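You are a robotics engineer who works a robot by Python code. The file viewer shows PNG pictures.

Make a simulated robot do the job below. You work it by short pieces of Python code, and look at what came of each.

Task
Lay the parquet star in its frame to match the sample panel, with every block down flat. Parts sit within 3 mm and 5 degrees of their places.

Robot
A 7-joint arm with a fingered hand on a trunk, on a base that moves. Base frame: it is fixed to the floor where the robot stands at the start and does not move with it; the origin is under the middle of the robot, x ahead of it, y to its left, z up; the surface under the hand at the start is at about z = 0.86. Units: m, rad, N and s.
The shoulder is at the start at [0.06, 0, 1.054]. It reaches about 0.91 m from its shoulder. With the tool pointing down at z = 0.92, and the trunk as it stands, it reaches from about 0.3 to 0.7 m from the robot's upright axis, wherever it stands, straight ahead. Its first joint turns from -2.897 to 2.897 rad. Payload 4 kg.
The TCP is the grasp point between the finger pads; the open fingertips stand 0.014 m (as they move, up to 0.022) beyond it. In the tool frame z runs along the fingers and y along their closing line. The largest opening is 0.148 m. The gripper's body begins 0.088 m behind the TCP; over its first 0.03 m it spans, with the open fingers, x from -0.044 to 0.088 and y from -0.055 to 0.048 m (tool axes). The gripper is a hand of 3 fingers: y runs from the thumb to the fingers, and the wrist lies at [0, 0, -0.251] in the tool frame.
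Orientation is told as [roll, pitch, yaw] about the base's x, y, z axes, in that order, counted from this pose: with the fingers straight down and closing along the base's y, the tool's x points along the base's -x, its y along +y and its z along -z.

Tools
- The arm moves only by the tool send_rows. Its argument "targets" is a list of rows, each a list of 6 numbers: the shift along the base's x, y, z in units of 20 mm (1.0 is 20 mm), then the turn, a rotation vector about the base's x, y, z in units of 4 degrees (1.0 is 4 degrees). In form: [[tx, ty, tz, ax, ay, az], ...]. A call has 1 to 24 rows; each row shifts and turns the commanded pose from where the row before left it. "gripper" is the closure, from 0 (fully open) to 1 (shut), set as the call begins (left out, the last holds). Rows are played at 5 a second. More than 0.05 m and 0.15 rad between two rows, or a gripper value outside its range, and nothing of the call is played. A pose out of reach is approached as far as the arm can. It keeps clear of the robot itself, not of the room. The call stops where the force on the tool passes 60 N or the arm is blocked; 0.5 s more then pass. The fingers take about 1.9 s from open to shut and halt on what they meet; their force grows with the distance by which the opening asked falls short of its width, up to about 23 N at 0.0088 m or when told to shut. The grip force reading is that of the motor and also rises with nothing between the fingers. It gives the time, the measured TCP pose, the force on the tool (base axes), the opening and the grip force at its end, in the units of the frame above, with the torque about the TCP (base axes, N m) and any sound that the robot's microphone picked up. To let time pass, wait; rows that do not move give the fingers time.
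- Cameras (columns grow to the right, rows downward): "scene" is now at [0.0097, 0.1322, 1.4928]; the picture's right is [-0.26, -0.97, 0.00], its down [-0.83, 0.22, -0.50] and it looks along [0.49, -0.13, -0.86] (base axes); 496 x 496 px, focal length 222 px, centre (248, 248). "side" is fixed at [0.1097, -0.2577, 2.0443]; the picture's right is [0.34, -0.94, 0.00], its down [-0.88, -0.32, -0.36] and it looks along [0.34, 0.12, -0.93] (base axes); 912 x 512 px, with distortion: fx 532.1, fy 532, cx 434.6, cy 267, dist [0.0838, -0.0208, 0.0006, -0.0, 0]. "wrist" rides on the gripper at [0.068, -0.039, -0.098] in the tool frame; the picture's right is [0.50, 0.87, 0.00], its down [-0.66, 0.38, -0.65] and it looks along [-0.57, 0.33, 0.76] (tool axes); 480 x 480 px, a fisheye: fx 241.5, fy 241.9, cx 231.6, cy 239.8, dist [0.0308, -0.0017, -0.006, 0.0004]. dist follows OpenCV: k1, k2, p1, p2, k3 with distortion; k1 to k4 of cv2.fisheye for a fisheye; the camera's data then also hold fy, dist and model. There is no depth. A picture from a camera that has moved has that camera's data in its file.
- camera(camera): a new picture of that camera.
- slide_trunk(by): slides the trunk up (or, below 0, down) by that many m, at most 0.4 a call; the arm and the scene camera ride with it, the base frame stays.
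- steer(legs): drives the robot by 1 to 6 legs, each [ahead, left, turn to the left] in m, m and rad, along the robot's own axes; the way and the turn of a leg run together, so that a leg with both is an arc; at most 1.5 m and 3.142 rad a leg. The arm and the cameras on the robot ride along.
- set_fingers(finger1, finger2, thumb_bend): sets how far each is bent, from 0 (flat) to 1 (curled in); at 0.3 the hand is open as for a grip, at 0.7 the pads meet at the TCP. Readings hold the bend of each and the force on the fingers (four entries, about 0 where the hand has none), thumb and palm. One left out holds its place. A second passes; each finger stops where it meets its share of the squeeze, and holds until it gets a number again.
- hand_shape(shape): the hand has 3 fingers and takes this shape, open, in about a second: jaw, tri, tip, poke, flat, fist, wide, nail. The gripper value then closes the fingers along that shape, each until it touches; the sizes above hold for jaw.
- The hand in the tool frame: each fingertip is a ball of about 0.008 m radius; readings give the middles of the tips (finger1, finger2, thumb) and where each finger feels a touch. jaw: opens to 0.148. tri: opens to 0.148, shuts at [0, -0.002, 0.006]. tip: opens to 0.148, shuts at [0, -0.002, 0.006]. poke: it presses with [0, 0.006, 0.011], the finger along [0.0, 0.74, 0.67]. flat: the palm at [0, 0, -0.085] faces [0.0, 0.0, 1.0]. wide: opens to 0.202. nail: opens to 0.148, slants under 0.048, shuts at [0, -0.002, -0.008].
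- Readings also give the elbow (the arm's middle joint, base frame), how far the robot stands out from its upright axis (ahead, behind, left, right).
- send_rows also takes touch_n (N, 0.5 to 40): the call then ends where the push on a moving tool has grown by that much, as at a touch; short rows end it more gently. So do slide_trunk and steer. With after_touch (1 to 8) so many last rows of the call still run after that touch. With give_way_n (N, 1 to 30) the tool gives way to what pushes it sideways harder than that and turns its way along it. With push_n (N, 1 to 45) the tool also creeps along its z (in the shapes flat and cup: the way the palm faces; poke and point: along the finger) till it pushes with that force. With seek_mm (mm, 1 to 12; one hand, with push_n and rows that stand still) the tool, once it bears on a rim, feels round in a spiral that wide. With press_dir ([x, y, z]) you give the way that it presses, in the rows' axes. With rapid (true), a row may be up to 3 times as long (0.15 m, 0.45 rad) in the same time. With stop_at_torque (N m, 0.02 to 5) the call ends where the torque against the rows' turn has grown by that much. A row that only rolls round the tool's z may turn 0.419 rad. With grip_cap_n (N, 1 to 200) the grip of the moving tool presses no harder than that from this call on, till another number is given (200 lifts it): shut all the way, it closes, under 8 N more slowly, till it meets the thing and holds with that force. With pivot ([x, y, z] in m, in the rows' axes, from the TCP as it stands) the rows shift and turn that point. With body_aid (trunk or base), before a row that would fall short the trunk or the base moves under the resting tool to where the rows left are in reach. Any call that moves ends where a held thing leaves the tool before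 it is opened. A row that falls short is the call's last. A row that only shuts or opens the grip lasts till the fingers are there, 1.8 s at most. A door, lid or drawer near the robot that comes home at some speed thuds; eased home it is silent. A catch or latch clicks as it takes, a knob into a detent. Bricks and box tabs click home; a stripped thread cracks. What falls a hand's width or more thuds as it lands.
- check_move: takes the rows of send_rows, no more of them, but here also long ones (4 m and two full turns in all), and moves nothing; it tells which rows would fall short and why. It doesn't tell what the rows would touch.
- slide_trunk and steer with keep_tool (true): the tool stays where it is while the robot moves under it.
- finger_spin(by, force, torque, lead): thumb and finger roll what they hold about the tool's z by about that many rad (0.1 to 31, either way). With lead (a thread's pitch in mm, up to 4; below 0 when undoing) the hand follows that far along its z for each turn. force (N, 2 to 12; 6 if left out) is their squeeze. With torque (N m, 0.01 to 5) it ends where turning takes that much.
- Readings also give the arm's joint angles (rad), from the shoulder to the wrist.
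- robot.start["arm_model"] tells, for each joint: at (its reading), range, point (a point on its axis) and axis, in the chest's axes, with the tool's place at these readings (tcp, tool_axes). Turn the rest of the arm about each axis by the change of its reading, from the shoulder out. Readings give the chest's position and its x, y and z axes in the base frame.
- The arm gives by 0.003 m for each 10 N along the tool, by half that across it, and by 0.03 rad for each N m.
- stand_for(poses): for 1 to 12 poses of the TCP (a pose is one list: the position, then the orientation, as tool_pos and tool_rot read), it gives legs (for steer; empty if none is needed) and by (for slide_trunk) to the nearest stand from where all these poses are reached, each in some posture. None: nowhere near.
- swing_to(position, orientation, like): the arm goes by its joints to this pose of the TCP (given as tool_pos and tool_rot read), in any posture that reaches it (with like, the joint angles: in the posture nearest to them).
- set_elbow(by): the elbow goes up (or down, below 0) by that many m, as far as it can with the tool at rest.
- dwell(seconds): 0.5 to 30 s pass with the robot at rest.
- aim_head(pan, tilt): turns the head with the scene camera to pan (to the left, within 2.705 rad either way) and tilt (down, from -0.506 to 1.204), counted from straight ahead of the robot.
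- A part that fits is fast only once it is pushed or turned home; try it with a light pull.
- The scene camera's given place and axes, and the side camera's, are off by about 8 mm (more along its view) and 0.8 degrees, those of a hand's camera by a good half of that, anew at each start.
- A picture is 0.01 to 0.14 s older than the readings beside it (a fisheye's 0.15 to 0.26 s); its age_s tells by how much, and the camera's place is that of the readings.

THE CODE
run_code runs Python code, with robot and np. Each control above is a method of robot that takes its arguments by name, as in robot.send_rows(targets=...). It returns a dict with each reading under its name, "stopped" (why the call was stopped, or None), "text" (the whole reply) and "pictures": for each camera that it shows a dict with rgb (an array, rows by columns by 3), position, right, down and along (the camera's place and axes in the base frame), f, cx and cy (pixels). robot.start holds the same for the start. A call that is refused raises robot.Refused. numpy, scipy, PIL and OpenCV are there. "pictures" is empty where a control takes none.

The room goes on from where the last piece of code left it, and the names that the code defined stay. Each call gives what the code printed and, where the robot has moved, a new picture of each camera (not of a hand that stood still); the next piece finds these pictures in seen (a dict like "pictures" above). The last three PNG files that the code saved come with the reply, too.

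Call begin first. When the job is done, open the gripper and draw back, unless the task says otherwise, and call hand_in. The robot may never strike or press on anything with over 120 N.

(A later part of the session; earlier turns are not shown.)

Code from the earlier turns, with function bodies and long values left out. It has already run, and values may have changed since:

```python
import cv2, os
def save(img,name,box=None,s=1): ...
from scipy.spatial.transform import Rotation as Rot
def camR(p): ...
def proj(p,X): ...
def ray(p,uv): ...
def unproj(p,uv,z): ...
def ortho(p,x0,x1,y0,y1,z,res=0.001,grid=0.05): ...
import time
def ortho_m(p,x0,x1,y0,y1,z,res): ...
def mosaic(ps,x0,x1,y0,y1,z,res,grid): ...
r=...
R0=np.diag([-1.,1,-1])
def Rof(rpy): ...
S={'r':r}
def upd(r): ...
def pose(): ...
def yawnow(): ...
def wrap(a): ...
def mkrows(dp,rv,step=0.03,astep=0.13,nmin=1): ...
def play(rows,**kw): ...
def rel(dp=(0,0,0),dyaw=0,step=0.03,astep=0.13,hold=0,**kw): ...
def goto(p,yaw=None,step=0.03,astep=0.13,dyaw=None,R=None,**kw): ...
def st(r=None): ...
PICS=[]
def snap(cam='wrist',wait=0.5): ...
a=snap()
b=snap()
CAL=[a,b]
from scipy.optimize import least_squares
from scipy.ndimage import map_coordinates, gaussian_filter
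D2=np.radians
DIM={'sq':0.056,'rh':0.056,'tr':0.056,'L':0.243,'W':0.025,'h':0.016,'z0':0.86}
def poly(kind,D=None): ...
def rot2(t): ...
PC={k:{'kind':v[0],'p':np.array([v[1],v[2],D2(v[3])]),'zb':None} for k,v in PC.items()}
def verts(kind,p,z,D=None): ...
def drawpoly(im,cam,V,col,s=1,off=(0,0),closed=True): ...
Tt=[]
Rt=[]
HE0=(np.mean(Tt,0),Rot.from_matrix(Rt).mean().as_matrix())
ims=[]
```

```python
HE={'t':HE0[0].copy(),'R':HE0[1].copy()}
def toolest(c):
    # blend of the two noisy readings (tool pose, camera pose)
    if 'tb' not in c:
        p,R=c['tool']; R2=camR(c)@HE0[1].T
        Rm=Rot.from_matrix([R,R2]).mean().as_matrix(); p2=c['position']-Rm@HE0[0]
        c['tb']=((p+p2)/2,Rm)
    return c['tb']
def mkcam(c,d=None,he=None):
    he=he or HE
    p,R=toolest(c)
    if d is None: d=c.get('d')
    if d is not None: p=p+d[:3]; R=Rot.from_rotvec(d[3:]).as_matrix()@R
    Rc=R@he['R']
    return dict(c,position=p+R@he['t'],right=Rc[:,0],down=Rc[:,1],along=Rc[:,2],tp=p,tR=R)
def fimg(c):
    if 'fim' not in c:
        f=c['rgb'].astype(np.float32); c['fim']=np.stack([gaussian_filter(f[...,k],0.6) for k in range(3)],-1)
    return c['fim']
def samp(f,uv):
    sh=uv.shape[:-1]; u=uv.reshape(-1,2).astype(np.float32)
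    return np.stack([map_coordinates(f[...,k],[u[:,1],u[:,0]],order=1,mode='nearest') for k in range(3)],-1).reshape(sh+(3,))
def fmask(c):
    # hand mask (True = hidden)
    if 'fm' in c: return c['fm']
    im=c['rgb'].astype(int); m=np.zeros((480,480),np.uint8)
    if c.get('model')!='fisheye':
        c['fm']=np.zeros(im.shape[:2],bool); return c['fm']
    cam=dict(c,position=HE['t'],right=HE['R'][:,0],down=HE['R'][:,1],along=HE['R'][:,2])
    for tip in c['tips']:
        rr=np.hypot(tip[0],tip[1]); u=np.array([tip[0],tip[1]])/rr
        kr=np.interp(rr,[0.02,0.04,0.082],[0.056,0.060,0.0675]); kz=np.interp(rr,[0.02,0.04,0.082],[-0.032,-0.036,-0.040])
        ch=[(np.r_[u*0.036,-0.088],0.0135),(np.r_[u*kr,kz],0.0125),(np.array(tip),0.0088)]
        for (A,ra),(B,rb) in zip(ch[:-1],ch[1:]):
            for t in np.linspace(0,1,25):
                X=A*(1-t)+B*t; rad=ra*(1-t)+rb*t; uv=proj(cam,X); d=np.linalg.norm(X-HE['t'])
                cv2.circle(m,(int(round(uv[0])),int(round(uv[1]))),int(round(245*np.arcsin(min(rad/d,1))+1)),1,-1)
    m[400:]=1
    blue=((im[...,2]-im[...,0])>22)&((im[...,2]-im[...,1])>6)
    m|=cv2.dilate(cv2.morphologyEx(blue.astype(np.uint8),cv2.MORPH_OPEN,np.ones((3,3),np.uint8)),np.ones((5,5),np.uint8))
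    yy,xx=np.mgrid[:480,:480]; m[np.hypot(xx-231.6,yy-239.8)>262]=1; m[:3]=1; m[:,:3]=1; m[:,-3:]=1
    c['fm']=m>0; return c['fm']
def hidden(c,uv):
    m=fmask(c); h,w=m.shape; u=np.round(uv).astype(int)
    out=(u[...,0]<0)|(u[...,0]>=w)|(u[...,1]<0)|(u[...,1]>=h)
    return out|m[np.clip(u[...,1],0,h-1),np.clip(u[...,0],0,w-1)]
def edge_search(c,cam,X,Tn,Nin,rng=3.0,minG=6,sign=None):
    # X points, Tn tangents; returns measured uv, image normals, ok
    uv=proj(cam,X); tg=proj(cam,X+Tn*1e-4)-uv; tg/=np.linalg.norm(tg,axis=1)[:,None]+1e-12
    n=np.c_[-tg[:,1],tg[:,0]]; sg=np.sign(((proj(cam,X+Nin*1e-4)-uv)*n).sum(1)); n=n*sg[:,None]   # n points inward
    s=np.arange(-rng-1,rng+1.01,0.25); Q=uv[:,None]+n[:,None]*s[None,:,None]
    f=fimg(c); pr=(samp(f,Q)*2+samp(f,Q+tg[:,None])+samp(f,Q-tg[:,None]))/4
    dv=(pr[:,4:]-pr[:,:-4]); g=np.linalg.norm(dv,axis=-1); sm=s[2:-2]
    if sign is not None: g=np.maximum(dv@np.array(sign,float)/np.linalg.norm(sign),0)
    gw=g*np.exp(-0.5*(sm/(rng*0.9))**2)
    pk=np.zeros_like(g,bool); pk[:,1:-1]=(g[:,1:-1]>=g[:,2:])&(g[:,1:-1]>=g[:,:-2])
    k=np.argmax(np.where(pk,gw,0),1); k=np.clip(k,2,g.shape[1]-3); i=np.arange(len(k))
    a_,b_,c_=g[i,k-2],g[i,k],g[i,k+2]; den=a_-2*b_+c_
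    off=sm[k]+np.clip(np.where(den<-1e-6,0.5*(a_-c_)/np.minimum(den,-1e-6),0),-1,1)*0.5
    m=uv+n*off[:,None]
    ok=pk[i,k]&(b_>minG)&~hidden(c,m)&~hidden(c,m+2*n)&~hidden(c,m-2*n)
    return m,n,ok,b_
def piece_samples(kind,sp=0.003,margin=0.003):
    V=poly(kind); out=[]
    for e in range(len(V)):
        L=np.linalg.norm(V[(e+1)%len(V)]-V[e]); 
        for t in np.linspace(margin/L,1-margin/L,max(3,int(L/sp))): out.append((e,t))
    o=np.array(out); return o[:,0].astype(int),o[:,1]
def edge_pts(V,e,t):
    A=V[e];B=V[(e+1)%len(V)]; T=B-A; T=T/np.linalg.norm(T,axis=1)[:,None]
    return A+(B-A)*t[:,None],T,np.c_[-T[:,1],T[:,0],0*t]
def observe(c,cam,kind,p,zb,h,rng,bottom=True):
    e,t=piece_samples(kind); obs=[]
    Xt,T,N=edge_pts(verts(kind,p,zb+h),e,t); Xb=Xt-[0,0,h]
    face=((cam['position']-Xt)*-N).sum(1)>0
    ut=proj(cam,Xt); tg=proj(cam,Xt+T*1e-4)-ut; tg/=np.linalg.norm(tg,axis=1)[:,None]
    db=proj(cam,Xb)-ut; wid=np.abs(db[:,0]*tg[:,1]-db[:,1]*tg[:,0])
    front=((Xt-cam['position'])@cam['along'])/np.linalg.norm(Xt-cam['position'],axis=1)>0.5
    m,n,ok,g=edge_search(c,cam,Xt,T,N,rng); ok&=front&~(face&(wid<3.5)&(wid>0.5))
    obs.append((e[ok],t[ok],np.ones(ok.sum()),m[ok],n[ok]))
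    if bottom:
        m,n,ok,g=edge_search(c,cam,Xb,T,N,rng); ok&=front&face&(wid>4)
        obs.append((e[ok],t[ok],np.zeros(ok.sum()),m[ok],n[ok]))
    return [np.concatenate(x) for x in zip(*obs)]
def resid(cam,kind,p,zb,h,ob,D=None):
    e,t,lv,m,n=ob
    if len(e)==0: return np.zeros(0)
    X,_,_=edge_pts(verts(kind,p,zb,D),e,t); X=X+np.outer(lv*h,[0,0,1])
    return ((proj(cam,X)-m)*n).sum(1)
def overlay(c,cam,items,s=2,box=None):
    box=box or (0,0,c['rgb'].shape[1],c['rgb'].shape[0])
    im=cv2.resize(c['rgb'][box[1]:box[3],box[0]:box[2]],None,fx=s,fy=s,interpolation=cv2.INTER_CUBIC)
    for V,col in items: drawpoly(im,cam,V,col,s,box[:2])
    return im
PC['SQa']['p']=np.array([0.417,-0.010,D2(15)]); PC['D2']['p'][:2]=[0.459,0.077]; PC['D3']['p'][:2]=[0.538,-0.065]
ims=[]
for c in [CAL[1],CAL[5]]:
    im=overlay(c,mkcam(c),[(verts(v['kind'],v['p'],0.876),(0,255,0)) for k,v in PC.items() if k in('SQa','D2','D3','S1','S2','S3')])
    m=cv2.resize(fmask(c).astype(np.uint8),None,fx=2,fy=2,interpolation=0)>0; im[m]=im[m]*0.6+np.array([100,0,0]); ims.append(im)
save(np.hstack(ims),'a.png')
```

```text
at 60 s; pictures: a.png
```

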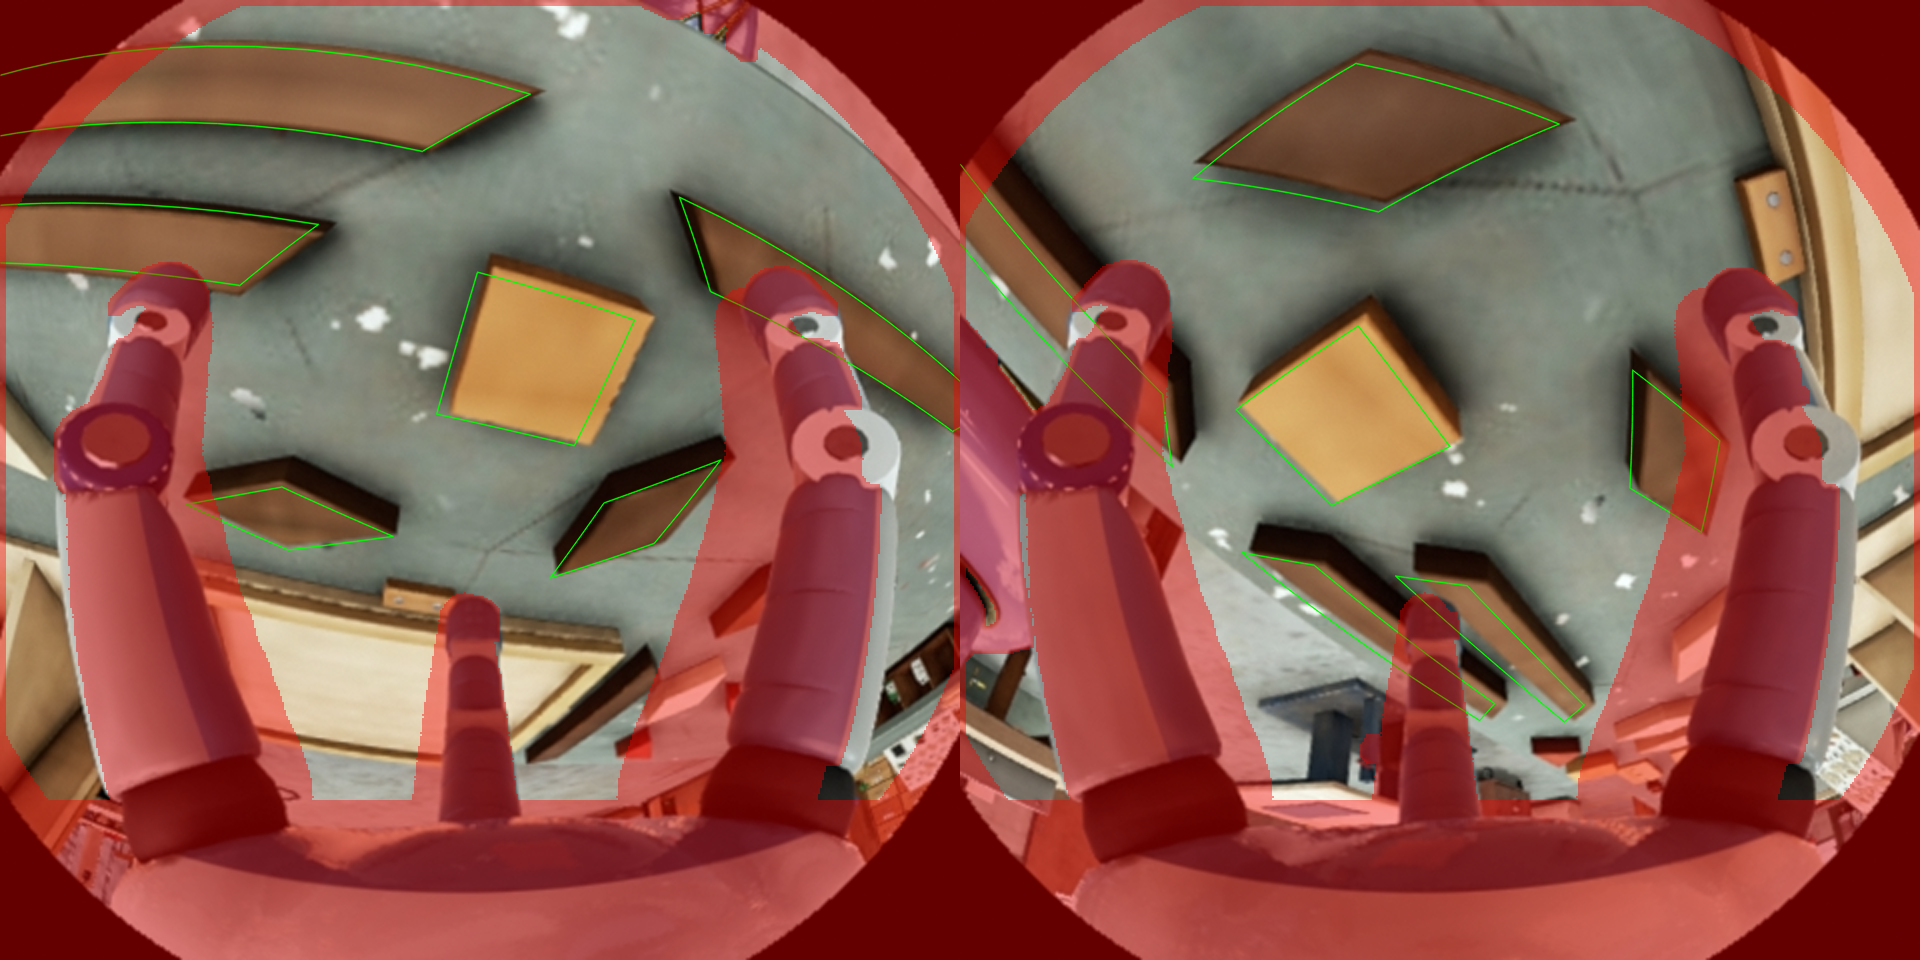

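```python
M={'s0':{1:(691,295),2:(1201,294),3:(1690,290),4:(190,783),5:(697,776),6:(1202,780),7:(1705,786)},
's1':{1:(802,265),2:(1312,264),3:(1801,260),4:(298,753),5:(806,745),6:(1312,750),7:(1815,756)},
's2':{1:(834,377),2:(1343,373),3:(1831,370),4:(329,861),5:(837,856),6:(1342,859),7:(1845,866)},
's3':{1:(721,406),2:(1231,404),3:(1720,401),4:(220,891),5:(728,887),6:(1233,890),7:(1737,897)},
'a0':{0:(120,150),1:(611,150),2:(1122,150),3:(1611,145),4:(109,638),5:(615,630),6:(1125,632),7:(1625,638)},
'a1':{0:(70,353),1:(565,354),2:(1077,353),3:(1564,350),4:(65,841),5:(569,836),6:(1076,837),7:(1578,844)},
'b0':{0:(288,126),1:(783,124),2:(1292,126),3:(1780,122),4:(278,618),5:(790,607),6:(1293,608)},
'b1':{0:(483,62),1:(981,60),2:(1490,60),3:(1978,57),4:(473,552),5:(986,541),6:(1491,546)},
'k':{1:(882,305),2:(1392,292),3:(1860,299),4:(354,779),5:(851,762),6:(1377,757),7:(1886,760)}}
names=list(M); UV={}; X0=[]
for n in names:
    Xs=[]
    for v,(cx,cy) in M[n].items():
        X=np.array([0.58-(cy%500)*0.0005,0.125-(cx%500)*0.0005,0.876]); UV[n,v]=proj(CAL[v],X); Xs.append(X)
    X0.append(np.mean(Xs,0))
def unp(x):
    he={'t':HE0[0]+x[:3],'R':HE0[1]@Rot.from_rotvec(x[3:6]).as_matrix()}
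    return he,x[6:6+48].reshape(8,6),x[54:].reshape(-1,3)
def f(x):
    he,d,X=unp(x); cams=[mkcam(CAL[v],d[v],he) for v in range(8)]
    return np.concatenate([proj(cams[v],X[names.index(n)])-uv for (n,v),uv in UV.items()]+[(d/[.0006,.0006,.0006,.0012,.0012,.0012]).ravel()*0.5,x[:3]/0.005*.5,x[3:6]/0.01*.5])
s=least_squares(f,np.r_[np.zeros(54),np.ravel(X0)],x_scale=0.001,loss='soft_l1')
he,d,X=unp(s.x); print(s.x[:6].round(4),np.sqrt(np.mean(s.fun[:len(UV)*2]**2))); print(X.round(4)); print((d*1000).round(1))
HE.update(he)
for v in range(8): CAL[v]['d']=d[v].copy()
CAL[8]['d']=np.zeros(6)
```

```text
[-0.0058 -0.0007  0.0001 -0.003   0.0004 -0.0001] 0.45151644355197146
[[ 0.4367  0.0249  0.8819]
 [ 0.4513 -0.0282  0.8815]
 [ 0.3981 -0.0433  0.881 ]
 [ 0.3835  0.0103  0.8819]
 [ 0.5075  0.0638  0.8809]
 [ 0.4081  0.0862  0.8811]
 [ 0.5183 -0.0191  0.8817]
 [ 0.5497 -0.1144  0.8818]
 [ 0.4401 -0.0669  0.8633]]
[[-0.1  0.7 -0.2  0.2 -0.   0.5]
 [ 0.4 -0.2 -0.5 -0.2  0.3 -0.2]
 [-0.4 -0.1 -0.3 -0.1  0.1  0. ]
 [ 0.1 -0.2  0.1  0.1 -0.1 -0.3]
 [ 0.1 -0.1  0.9 -0.2 -0.2 -0.5]
 [-0.6  0.3 -0.  -0.1  0.2 -0.2]
 [-0.1 -0.3  0.1 -0.  -0.2  0.4]
 [ 0.5 -0.1  0.1  0.3 -0.1  0.4]]
at 60 s; pictures: none, as the robot has not moved
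```

```python
DIM.update(z0=0.8635,h=0.018,sq=0.055,rh=0.055)
PC['SQa']['p']=np.array([0.4174,-0.0091,D2(15.6)]); PC['D2']['p']=np.array([0.4578,0.075,np.arctan2(-.0224,.0994)]); PC['D3']['p']=np.array([0.534,-0.0668,np.arctan2(-.0953,.0314)])
def fit_piece(views,name,rngs=(6,4,2.5,1.5),zb=None,bottom=True,verbose=False):
    pc=PC[name]; p=pc['p'].copy(); zb=zb if zb is not None else (pc['zb'] or DIM['z0']); h=DIM['h']
    cams=[mkcam(c) if c.get('model')=='fisheye' else c for c in views]
    for rng in rngs:
        obs=[observe(c,cam,pc['kind'],p,zb,h,rng,bottom) for c,cam in zip(views,cams)]
        p0=p.copy()
        ff=lambda x: np.concatenate([resid(cam,pc['kind'],x,zb,h,ob) for cam,ob in zip(cams,obs)]+[(x-p0)/[0.005,0.005,0.1]*0.3])
        s=least_squares(ff,p,x_scale=[.001,.001,.02],loss='cauchy',f_scale=max(rng/4,0.4)); p=s.x
    r_=s.fun[:-3]; q=(len(r_),round(float(np.median(np.abs(r_))),2) if len(r_) else 9)
    if verbose: print(name,(p[:2]*1000).round(1),np.degrees(p[2]).round(1),'moved',((p-pc['p'])[:2]*1000).round(1),q)
    pc['p']=p; return q
use=['SQa','D2','D3','S1','S2','S3','D1']
for n in use: fit_piece(CAL[1:],n,rngs=(8,6,4,2.5,1.5),verbose=True)
def bundle(views,use,rng,dims=('sq','rh','L','W','h','z0'),skip=()):
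    cams=[mkcam(c) for c in views]; OB={}
    for v,c in enumerate(views):
        for n in use:
            if (v,n) in skip: continue
            ob=observe(c,cams[v],PC[n]['kind'],PC[n]['p'],DIM['z0'],DIM['h'],rng)
            if len(ob[0])>8: OB[v,n]=ob
    nv=len(views); x0=np.r_[np.zeros(6),[DIM[k] for k in dims],np.ravel([c.get('d',np.zeros(6)) for c in views]),np.ravel([PC[n]['p'] for n in use])]
    def un(x):
        he={'t':HE['t']+x[:3],'R':HE['R']@Rot.from_rotvec(x[3:6]).as_matrix()}; D=dict(DIM); D.update(zip(dims,x[6:6+len(dims)])); o=6+len(dims)
        return he,D,x[o:o+6*nv].reshape(-1,6),x[o+6*nv:].reshape(-1,3)
    def f(x):
        he,D,d,pp=un(x); cams=[mkcam(views[v],d[v],he) for v in range(nv)]
        return np.concatenate([resid(cams[v],PC[n]['kind'],pp[use.index(n)],D['z0'],D['h'],ob,D)*0.5 for (v,n),ob in OB.items()]+[(d/[.0006,.0006,.0006,.0012,.0012,.0012]).ravel()*0.3])
    s=least_squares(f,x0,x_scale=0.001,loss='soft_l1',f_scale=0.3,max_nfev=15)
    he,D,d,pp=un(s.x); HE.update(he); DIM.update(D)
    for v in range(nv): views[v]['d']=d[v].copy()
    for i,n in enumerate(use): PC[n]['p']=pp[i].copy()
    print('med',np.median(np.abs(s.fun[:-6*nv]))*2,len(s.fun),{k:round(v*1000,2) for k,v in DIM.items()},'HE',(HE['t']*1000).round(2),Rot.from_matrix(HE0[1].T@HE['R']).as_rotvec().round(4))
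    return d
t0=time.time()
for rng in (3,2,1.5): d=bundle(CAL,use,rng,skip=[(0,'SQa')])
print((d*1000).round(1),time.time()-t0)
ims=[overlay(c,mkcam(c),[(verts(PC[k]['kind'],PC[k]['p'],DIM['z0']+DIM['h']),(0,255,0)) for k in use]) for c in (CAL[1],CAL[5])]
save(np.hstack(ims),'a.png')
```

```text
SQa [417.3  -8.6] 15.6 moved [-0.1  0.5] (629, 0.35)
D2 [458.1  75.3] -12.9 moved [0.3 0.3] (663, 0.35)
D3 [534.8 -66.8] -72.3 moved [ 0.8 -0. ] (526, 0.19)
S1 [326.5 115.7] -75.2 moved [ 5.5 -0.3] (871, 0.38)
S2 [ 390.3 -172.7] -74.4 moved [5.3 1.3] (923, 0.3)
S3 [ 455.  -207.9] -75.8 moved [5.  2.1] (714, 0.29)
D1 [464.2 217.3] -7.3 moved [ 7.2 -1.7] (308, 0.28)
med 0.15816624615957595 5338 {'sq': np.float64(55.0), 'rh': np.float64(54.66), 'tr': 56.0, 'L': np.float64(240.74), 'W': np.float64(25.01), 'h': np.float64(18.05), 'z0': np.float64(833.57)} HE [ 62.26 -40.95 -66.06] [-0.0085  0.0063 -0.0044]
med 0.1539259458382749 5331 {'sq': np.float64(54.99), 'rh': np.float64(54.67), 'tr': 56.0, 'L': np.float64(240.87), 'W': np.float64(25.04), 'h': np.float64(18.02), 'z0': np.float64(821.64)} HE [ 62.25 -41.04 -53.99] [-0.0088  0.0071 -0.0053]
med 0.15240735889689894 5313 {'sq': np.float64(54.99), 'rh': np.float64(54.69), 'tr': 56.0, 'L': np.float64(240.93), 'W': np.float64(25.06), 'h': np.float64(18.01), 'z0': np.float64(825.85)} HE [ 62.32 -40.96 -58.19] [-0.0089  0.0064 -0.0049]
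[[-0.2  0.4 -0.6  1.7 -0.1 -2.2]
 [ 1.  -0.1 -0.4 -0.1  2.2 -0.5]
 [-0.3  0.1  0.  -1.1  0.2 -0.7]
 [ 0.1 -0.   0.6 -1.9  3.3 -0.4]
 [-0.2  0.   0.2 -1.8  1.1  3.5]
 [-0.4 -0.3 -0.3 -1.4  2.7  1.1]
 [ 0.4  0.3  0.6 -0.9  0.3 -0.2]
 [-0.   0.1 -0.1 -0.   0.4  0.4]
 [ 0.  -0.7  0.2 -3.3  3.1  0.4]] 30.462969541549683
at 60 s; pictures: a.png
```

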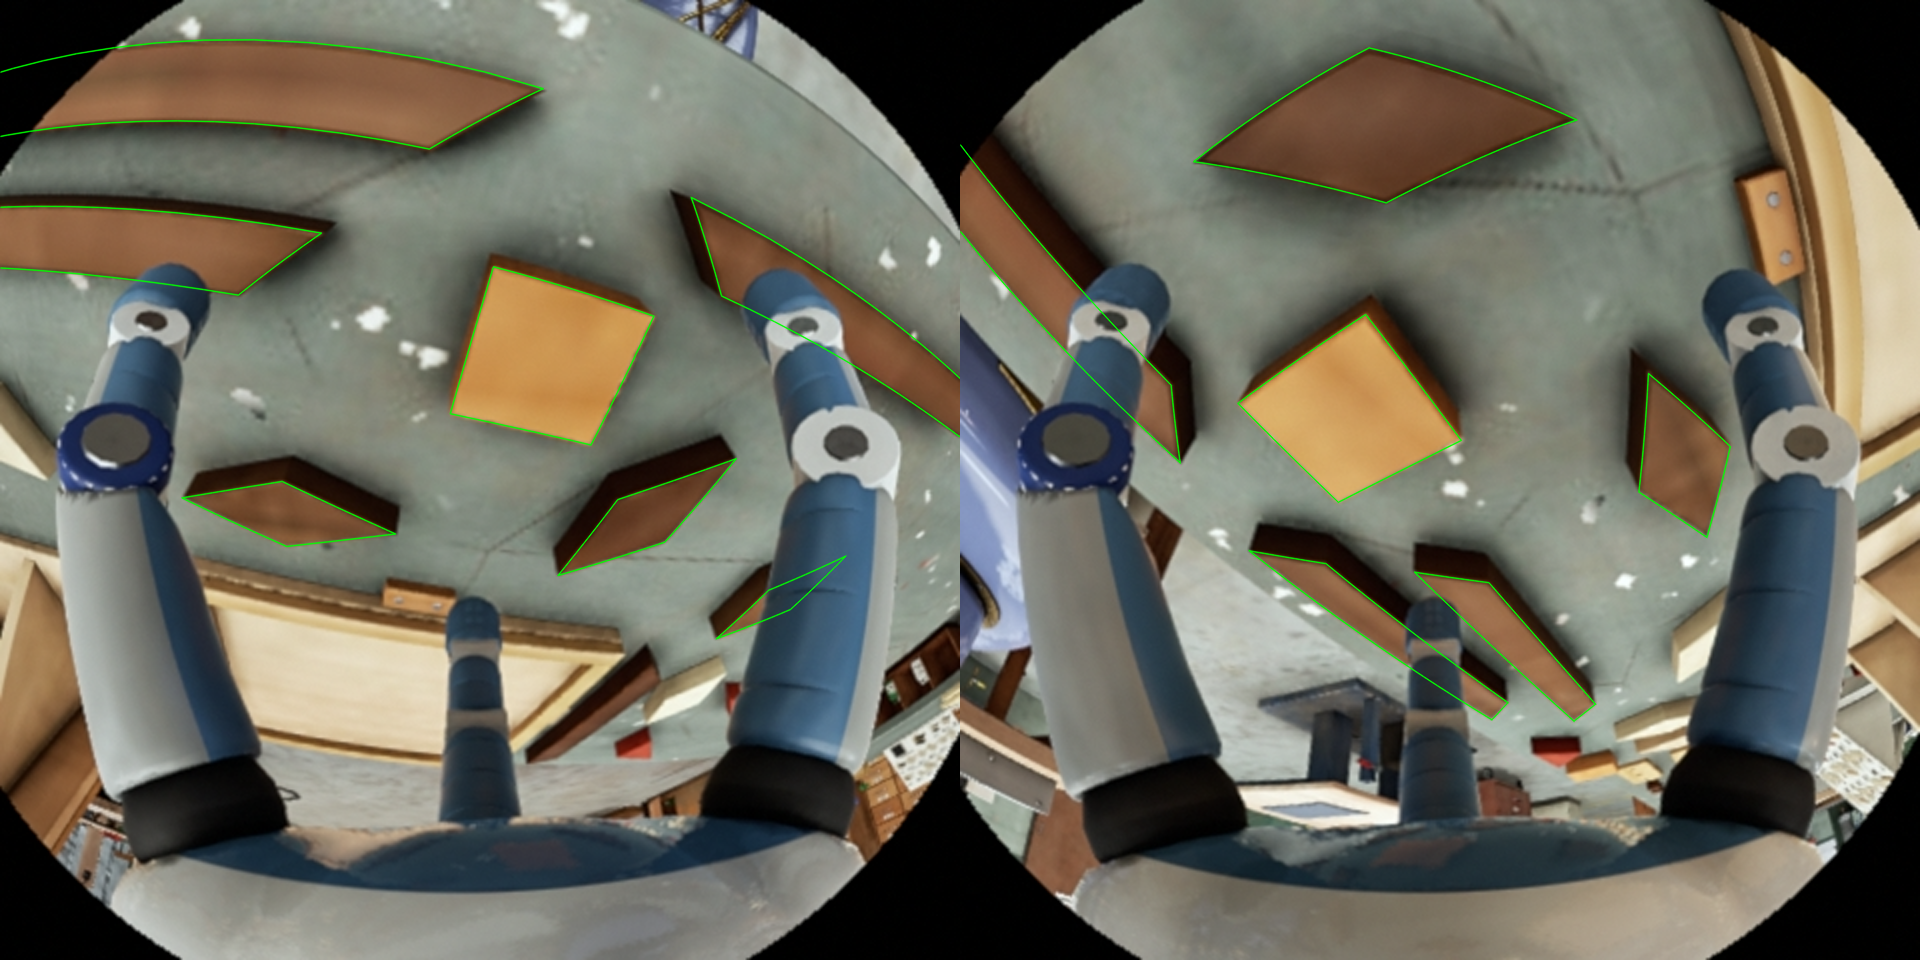

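```python
ZSUM=DIM['z0']+HE['t'][2]; HE['t'][2]=-0.098; DIM['z0']=ZSUM+0.098; print(DIM['z0'])
goto([0.49,0.003,0.96],dyaw=3.0,gripper=0.75); st()
goto([0.49,0.003,0.895]); c=snap(); st(); print(S['r']['fingertips'])
r=rel([0,0,-0.025],step=0.002,touch_n=2); st(); print(r['fingertips'])
r=upd(robot.dwell(seconds=0.6)); st(); print(r['fingertips'])
for i in range(4):
    r=rel([0,0,0.0007],hold=3); st(); print(r['fingertips'])
rel([0,0,0.06]); st()
```

```text
0.8656652080309515
pos [0.4899, 0.0008, 0.9601] rot [-0.003, 0.001, -1.8] F [-0.4, -0.9, -0.8] w 0.0368 ff [0.0, 0.0, 0.0, 0.1, 0.1] q [-0.899, 0.639, -1.222, 1.838, 0.66, 1.154, -0.326]
pos [0.4907, 0.0035, 0.8932] rot [-0.003, -0.001, -1.804] F [0.28, -0.18, 0.16] w 0.0368 ff [0.0, 0.1, 0.0, 0.0, 0.1] q [-0.833, 0.73, -1.112, 1.915, 0.78, 1.016, -0.403]
[[0.0227, 0.0135, 0.006], [-0.0237, 0.0126, 0.0057], [0.0002, -0.0262, 0.0062]]
STOPPED: stopped in row 12: the force on the tool changed by as much as was asked; the commanded pose now lies on the row's line, as far along as the tool got
pos [0.4905, 0.0037, 0.8752] rot [-0.003, -0.001, -1.804] F [0.2, 0.2, 0.6] w 0.0381 ff [0.5, 0.2, 0.0, 0.1, 0.3] q [-0.808, 0.754, -1.068, 1.929, 0.812, 0.974, -0.422]
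[[0.0227, 0.0135, 0.006], [-0.0225, 0.0138, 0.0051], [0.0002, -0.0262, 0.0062]]
pos [0.4904, 0.0036, 0.8755] rot [-0.001, 0.001, -1.804] F [-0.54, 0.06, 1.47] w 0.0376 ff [1.6, 0.0, 0.0, 0.0, 0.0] q [-0.808, 0.752, -1.07, 1.929, 0.812, 0.974, -0.424]
[[0.0227, 0.0135, 0.006], [-0.0234, 0.0131, 0.0057], [0.0002, -0.0262, 0.0062]]
pos [0.4902, 0.0032, 0.8759] rot [-0.003, -0.001, -1.804] F [0.17, -0.36, 0.27] w 0.0377 ff [0.0, 0.0, 0.1, 0.0, 0.1] q [-0.808, 0.752, -1.07, 1.929, 0.81, 0.976, -0.421]
[[0.0229, 0.0141, 0.006], [-0.0234, 0.0131, 0.0057], [0.0002, -0.0262, 0.0062]]
pos [0.4902, 0.0032, 0.8759] rot [-0.003, -0.001, -1.804] F [-0.11, 0.12, 0.21] w 0.0387 ff [0.0, 0.0, 0.0, 0.0, 0.1] q [-0.808, 0.752, -1.07, 1.929, 0.81, 0.976, -0.421]
[[0.0231, 0.0144, 0.005], [-0.0234, 0.0131, 0.0057], [0.0002, -0.0262, 0.0062]]
pos [0.4902, 0.0035, 0.8779] rot [-0.003, -0.001, -1.804] F [0.05, 0.07, 0.1] w 0.0387 ff [0.0, 0.0, 0.0, 0.0, 0.0] q [-0.81, 0.75, -1.072, 1.927, 0.808, 0.977, -0.421]
[[0.0231, 0.0144, 0.005], [-0.0234, 0.0131, 0.0057], [0.0002, -0.0262, 0.0062]]
pos [0.4898, 0.0028, 0.8778] rot [-0.003, -0.001, -1.804] F [-0.07, -0.22, 0.03] w 0.0387 ff [0.1, 0.1, 0.1, 0.0, 0.1] q [-0.81, 0.749, -1.073, 1.927, 0.806, 0.979, -0.419]
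[[0.0231, 0.0144, 0.005], [-0.0234, 0.0131, 0.0057], [0.0002, -0.0262, 0.0062]]
pos [0.4878, 0.0024, 0.9377] rot [0.0, 0.003, -1.803] F [1.3, 0.7, 0.4] w 0.0387 ff [0.0, 0.1, 0.1, 0.0, 0.0] q [-0.878, 0.648, -1.171, 1.876, 0.681, 1.089, -0.333]
at 75 s; pictures: scene, wrist, side
```

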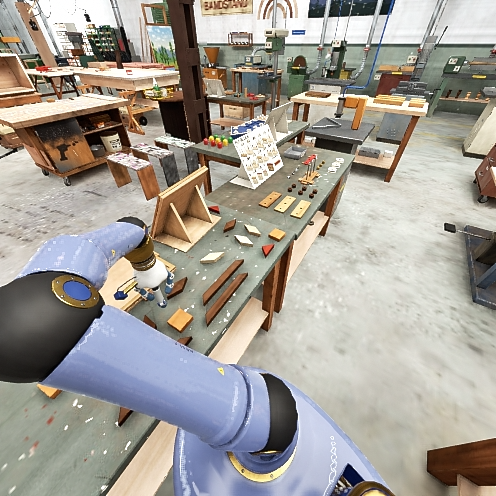

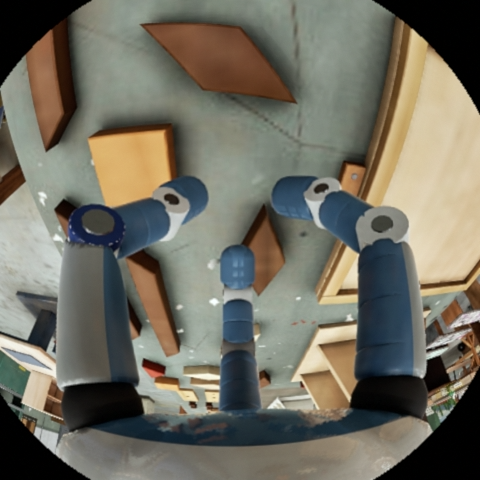

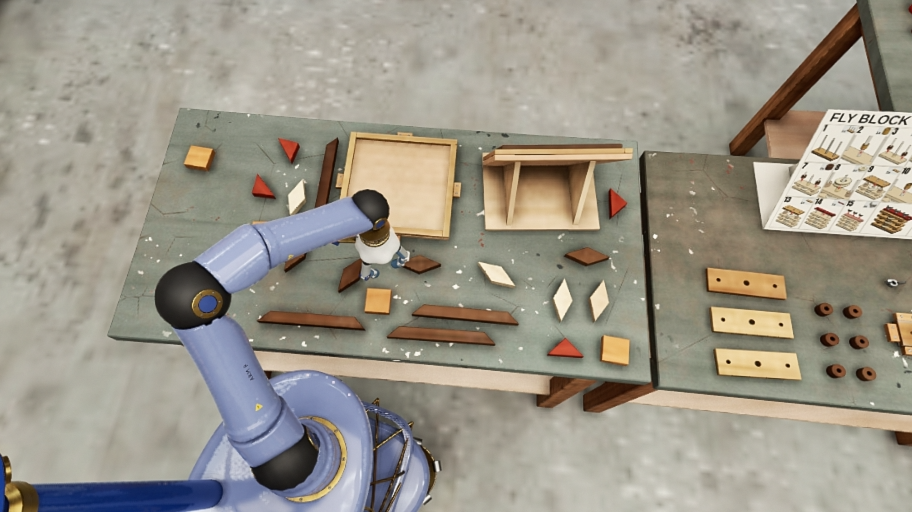

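```python
DIM['z0']=0.8617; HE['t'][2]=ZSUM-DIM['z0']; print(HE['t'])
SIG=np.array([.0008,.0008,.0008,.002,.002,.002])
def localize(c,use,rngs=(4,2,1.5),bottom=True):
    d=c.get('d',np.zeros(6)).copy()
    for rng in rngs:
        cam=mkcam(c,d); obs={n:observe(c,cam,PC[n]['kind'],PC[n]['p'],PC[n]['zb'] or DIM['z0'],DIM['h'],rng,bottom) for n in use}
        def f(x):
            cam=mkcam(c,x); return np.concatenate([resid(cam,PC[n]['kind'],PC[n]['p'],PC[n]['zb'] or DIM['z0'],DIM['h'],ob) for n,ob in obs.items()]+[x/SIG*0.6])
        s=least_squares(f,d,x_scale=0.001,loss='soft_l1',f_scale=max(0.3,rng/5)); d=s.x
    c['d']=d; return len(s.fun)-6,round(float(np.median(np.abs(s.fun[:-6]))),2)
goto([0.47,0.0,0.92],gripper=0.2)
def vis():
    c=snap(); q=localize(c,['SQa','D2','D3','S3','S1']); cam=mkcam(c)
    print((cam['tp']*1000).round(2),np.degrees(Rot.from_matrix(cam['tR']@R0).as_euler('xyz')).round(2),q,'read',S['r']['tool_pos'],np.degrees(S['r']['tool_rot']).round(2))
vis()
for i in range(4): rel([0.0004,0,0]); vis()
for i in range(4): rel([-0.0004,0,0]); vis()
for i in range(3): rel([0,0.0005,0]); vis()
for i in range(3): rel([0,0,-0.0005]); vis()
for i in range(3): rel([0,0,0],dyaw=D2(0.4)); vis()
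```

```text
[ 0.06232187 -0.04096199 -0.09403479]
[4.7107e+02 6.1000e-01 9.2007e+02] [-2.6000e-01 -8.0000e-02 -1.0314e+02] (551, 0.22) read [0.4712, 0.0009, 0.9203] [  -0.11    0.   -103.3 ]
[4.7144e+02 2.7000e-01 9.2011e+02] [-2.0000e-01 -4.0000e-02 -1.0315e+02] (550, 0.19) read [0.4708, 0.0007, 0.9197] [  -0.11    0.   -103.3 ]
[4.7251e+02 8.7000e-01 9.1965e+02] [-1.8000e-01 -2.0000e-02 -1.0313e+02] (534, 0.19) read [0.4731, 0.0012, 0.9204] [  -0.11    0.   -103.3 ]
[4.7250e+02 8.5000e-01 9.1967e+02] [-1.8000e-01 -2.0000e-02 -1.0313e+02] (535, 0.2) read [0.4731, 0.0012, 0.9204] [  -0.11    0.   -103.3 ]
[4.7340e+02 4.9000e-01 9.2024e+02] [-1.9000e-01 -4.0000e-02 -1.0313e+02] (537, 0.19) read [0.4742, 0.0005, 0.9205] [  -0.11    0.   -103.3 ]
[4.7340e+02 4.9000e-01 9.2028e+02] [-1.8000e-01 -3.0000e-02 -1.0313e+02] (537, 0.19) read [0.4742, 0.0005, 0.9205] [  -0.11    0.   -103.3 ]
[472.76   1.2  920.06] [-1.9000e-01 -2.0000e-02 -1.0314e+02] (536, 0.2) read [0.4736, 0.0022, 0.9185] [  -0.11    0.   -103.3 ]
[472.77   1.22 920.05] [-2.0000e-01 -3.0000e-02 -1.0314e+02] (536, 0.2) read [0.4736, 0.0022, 0.9185] [  -0.11    0.   -103.3 ]
[472.79   1.22 920.05] [-2.1000e-01 -3.0000e-02 -1.0314e+02] (536, 0.2) read [0.4736, 0.0022, 0.9185] [  -0.11    0.   -103.3 ]
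[471.45   1.23 919.83] [-2.3000e-01 -4.0000e-02 -1.0315e+02] (550, 0.22) read [0.4708, 0.0007, 0.9192] [  -0.11    0.   -103.3 ]
[472.02   1.78 919.97] [-2.5000e-01 -5.0000e-02 -1.0315e+02] (539, 0.2) read [0.4724, 0.0014, 0.9191] [  -0.11    0.   -103.3 ]
[472.     1.77 919.98] [-2.4000e-01 -6.0000e-02 -1.0314e+02] (537, 0.19) read [0.4724, 0.0014, 0.9191] [  -0.11    0.   -103.3 ]
[472.03   1.79 920.01] [-2.5000e-01 -5.0000e-02 -1.0315e+02] (538, 0.2) read [0.4724, 0.0014, 0.9191] [  -0.11    0.   -103.3 ]
[472.08   1.91 919.71] [-2.1000e-01 -2.0000e-02 -1.0314e+02] (539, 0.19) read [0.4721, 0.0028, 0.9197] [  -0.11    0.   -103.3 ]
[472.11   2.16 918.29] [-2.0000e-01 -3.0000e-02 -1.0313e+02] (537, 0.2) read [0.4727, 0.0024, 0.9183] [  -0.11    0.   -103.3 ]
[472.26   2.26 918.18] [-2.2000e-01 -3.0000e-02 -1.0263e+02] (536, 0.19) read [0.4728, 0.0025, 0.9181] [-2.3000e-01 -6.0000e-02 -1.0285e+02]
[472.31   2.29 918.67] [-2.0000e-01 -3.0000e-02 -1.0225e+02] (541, 0.19) read [0.4723, 0.0023, 0.9187] [-1.7000e-01  6.0000e-02 -1.0227e+02]
[472.32   2.34 918.9 ] [-2.1000e-01 -3.0000e-02 -1.0213e+02] (544, 0.19) read [0.4723, 0.0023, 0.9186] [-1.7000e-01  6.0000e-02 -1.0227e+02]
at 92 s; pictures: scene, wrist, side
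```

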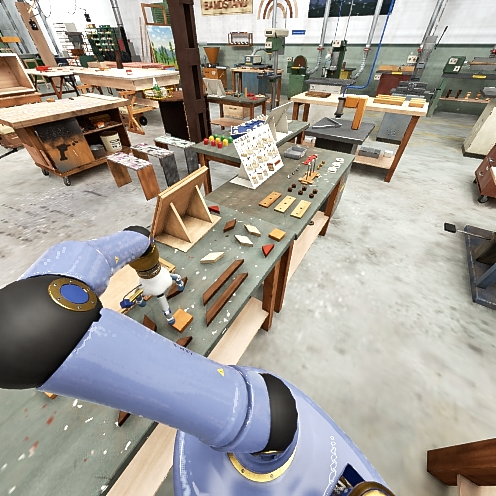

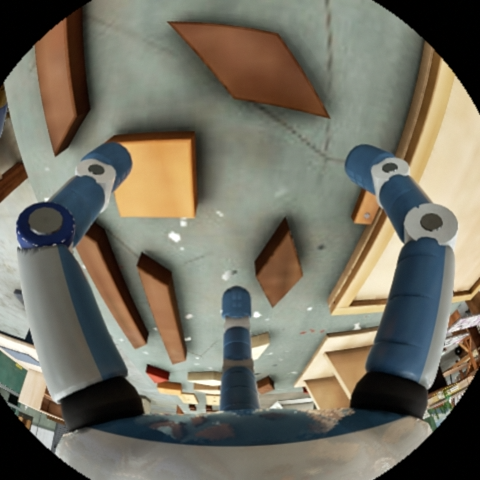

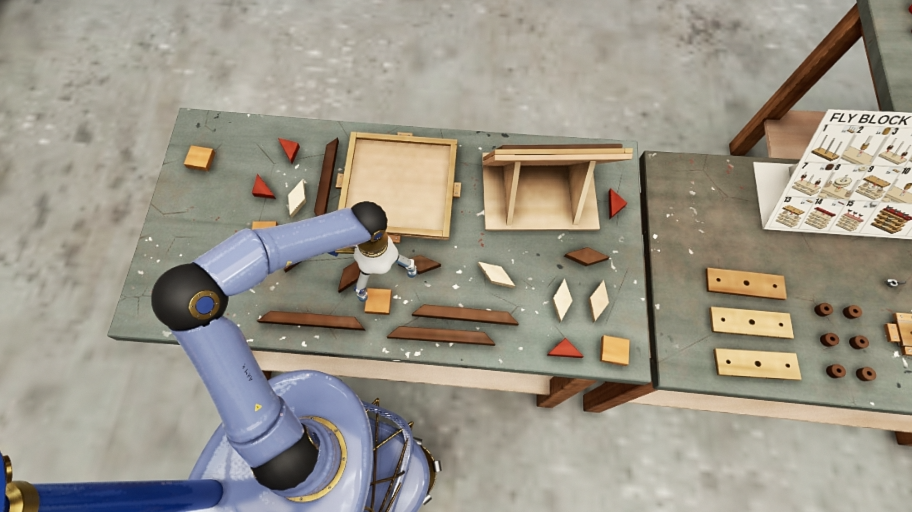

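```python
np.set_printoptions(suppress=True,linewidth=200)
FV=[]
goto([0.55,0.04,0.96],gripper=0.0)
goto([0.62,0.06,0.96],dyaw=0.5); FV.append(snap()); st()
goto([0.66,0.08,0.95],dyaw=0.8); FV.append(snap()); st()
goto([0.64,0.08,0.95],dyaw=1.2); FV.append(snap()); st()
goto([0.66,0.08,0.95],dyaw=-2.9); FV.append(snap()); st()
goto([0.64,0.08,0.95],dyaw=-1.0); FV.append(snap()); st()
ims=[ortho(c,0.52,0.92,-0.14,0.26,0.882,0.0007,0.05) for c in FV]
save(np.vstack([np.hstack(ims[:3]),np.hstack(ims[3:]+[ims[0]*0])]),'a.png')
save(np.hstack([FV[1]['rgb'],FV[4]['rgb']]),'b.png',s=2)
```

```text
pos [0.6184, 0.059, 0.9615] rot [-0.002, -0.002, -1.281] F [-0.09, 0.31, -0.17] w 0.1473 ff [0.0, 0.0, 0.0, 0.0, 0.0] q [-0.595, 0.885, -0.944, 1.213, 0.691, 1.367, -0.581]
pos [0.6611, 0.0788, 0.9499] rot [0.003, 0.001, -0.478] F [0.14, 0.07, 0.02] w 0.1473 ff [0.0, 0.0, 0.1, 0.1, 0.1] q [-0.449, 0.981, -0.763, 0.93, 0.623, 1.421, -1.237]
pos [0.6396, 0.0802, 0.9485] rot [0.001, 0.0, 0.719] F [-0.34, 0.19, -0.02] w 0.1473 ff [0.1, 0.1, 0.0, 0.0, 0.1] q [-0.41, 0.853, -0.546, 1.084, 0.419, 1.307, -2.374]
pos [0.659, 0.0796, 0.9514] rot [-0.001, 0.0, -2.183] F [-0.24, -0.46, 0.01] w 0.1473 ff [0.0, 0.1, 0.0, 0.1, 0.0] q [-0.527, 1.065, -1.021, 0.925, 0.846, 1.499, 0.386]
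pos [0.6416, 0.08, 0.9501] rot [0.0, -0.003, 3.107] F [0.16, -0.37, 0.31] w 0.1473 ff [0.1, 0.0, 0.0, 0.1, 0.1] q [-0.628, 1.068, -1.157, 1.066, 0.934, 1.497, 1.3]
at 108 s; pictures: scene, wrist, side, a.png, b.png
```

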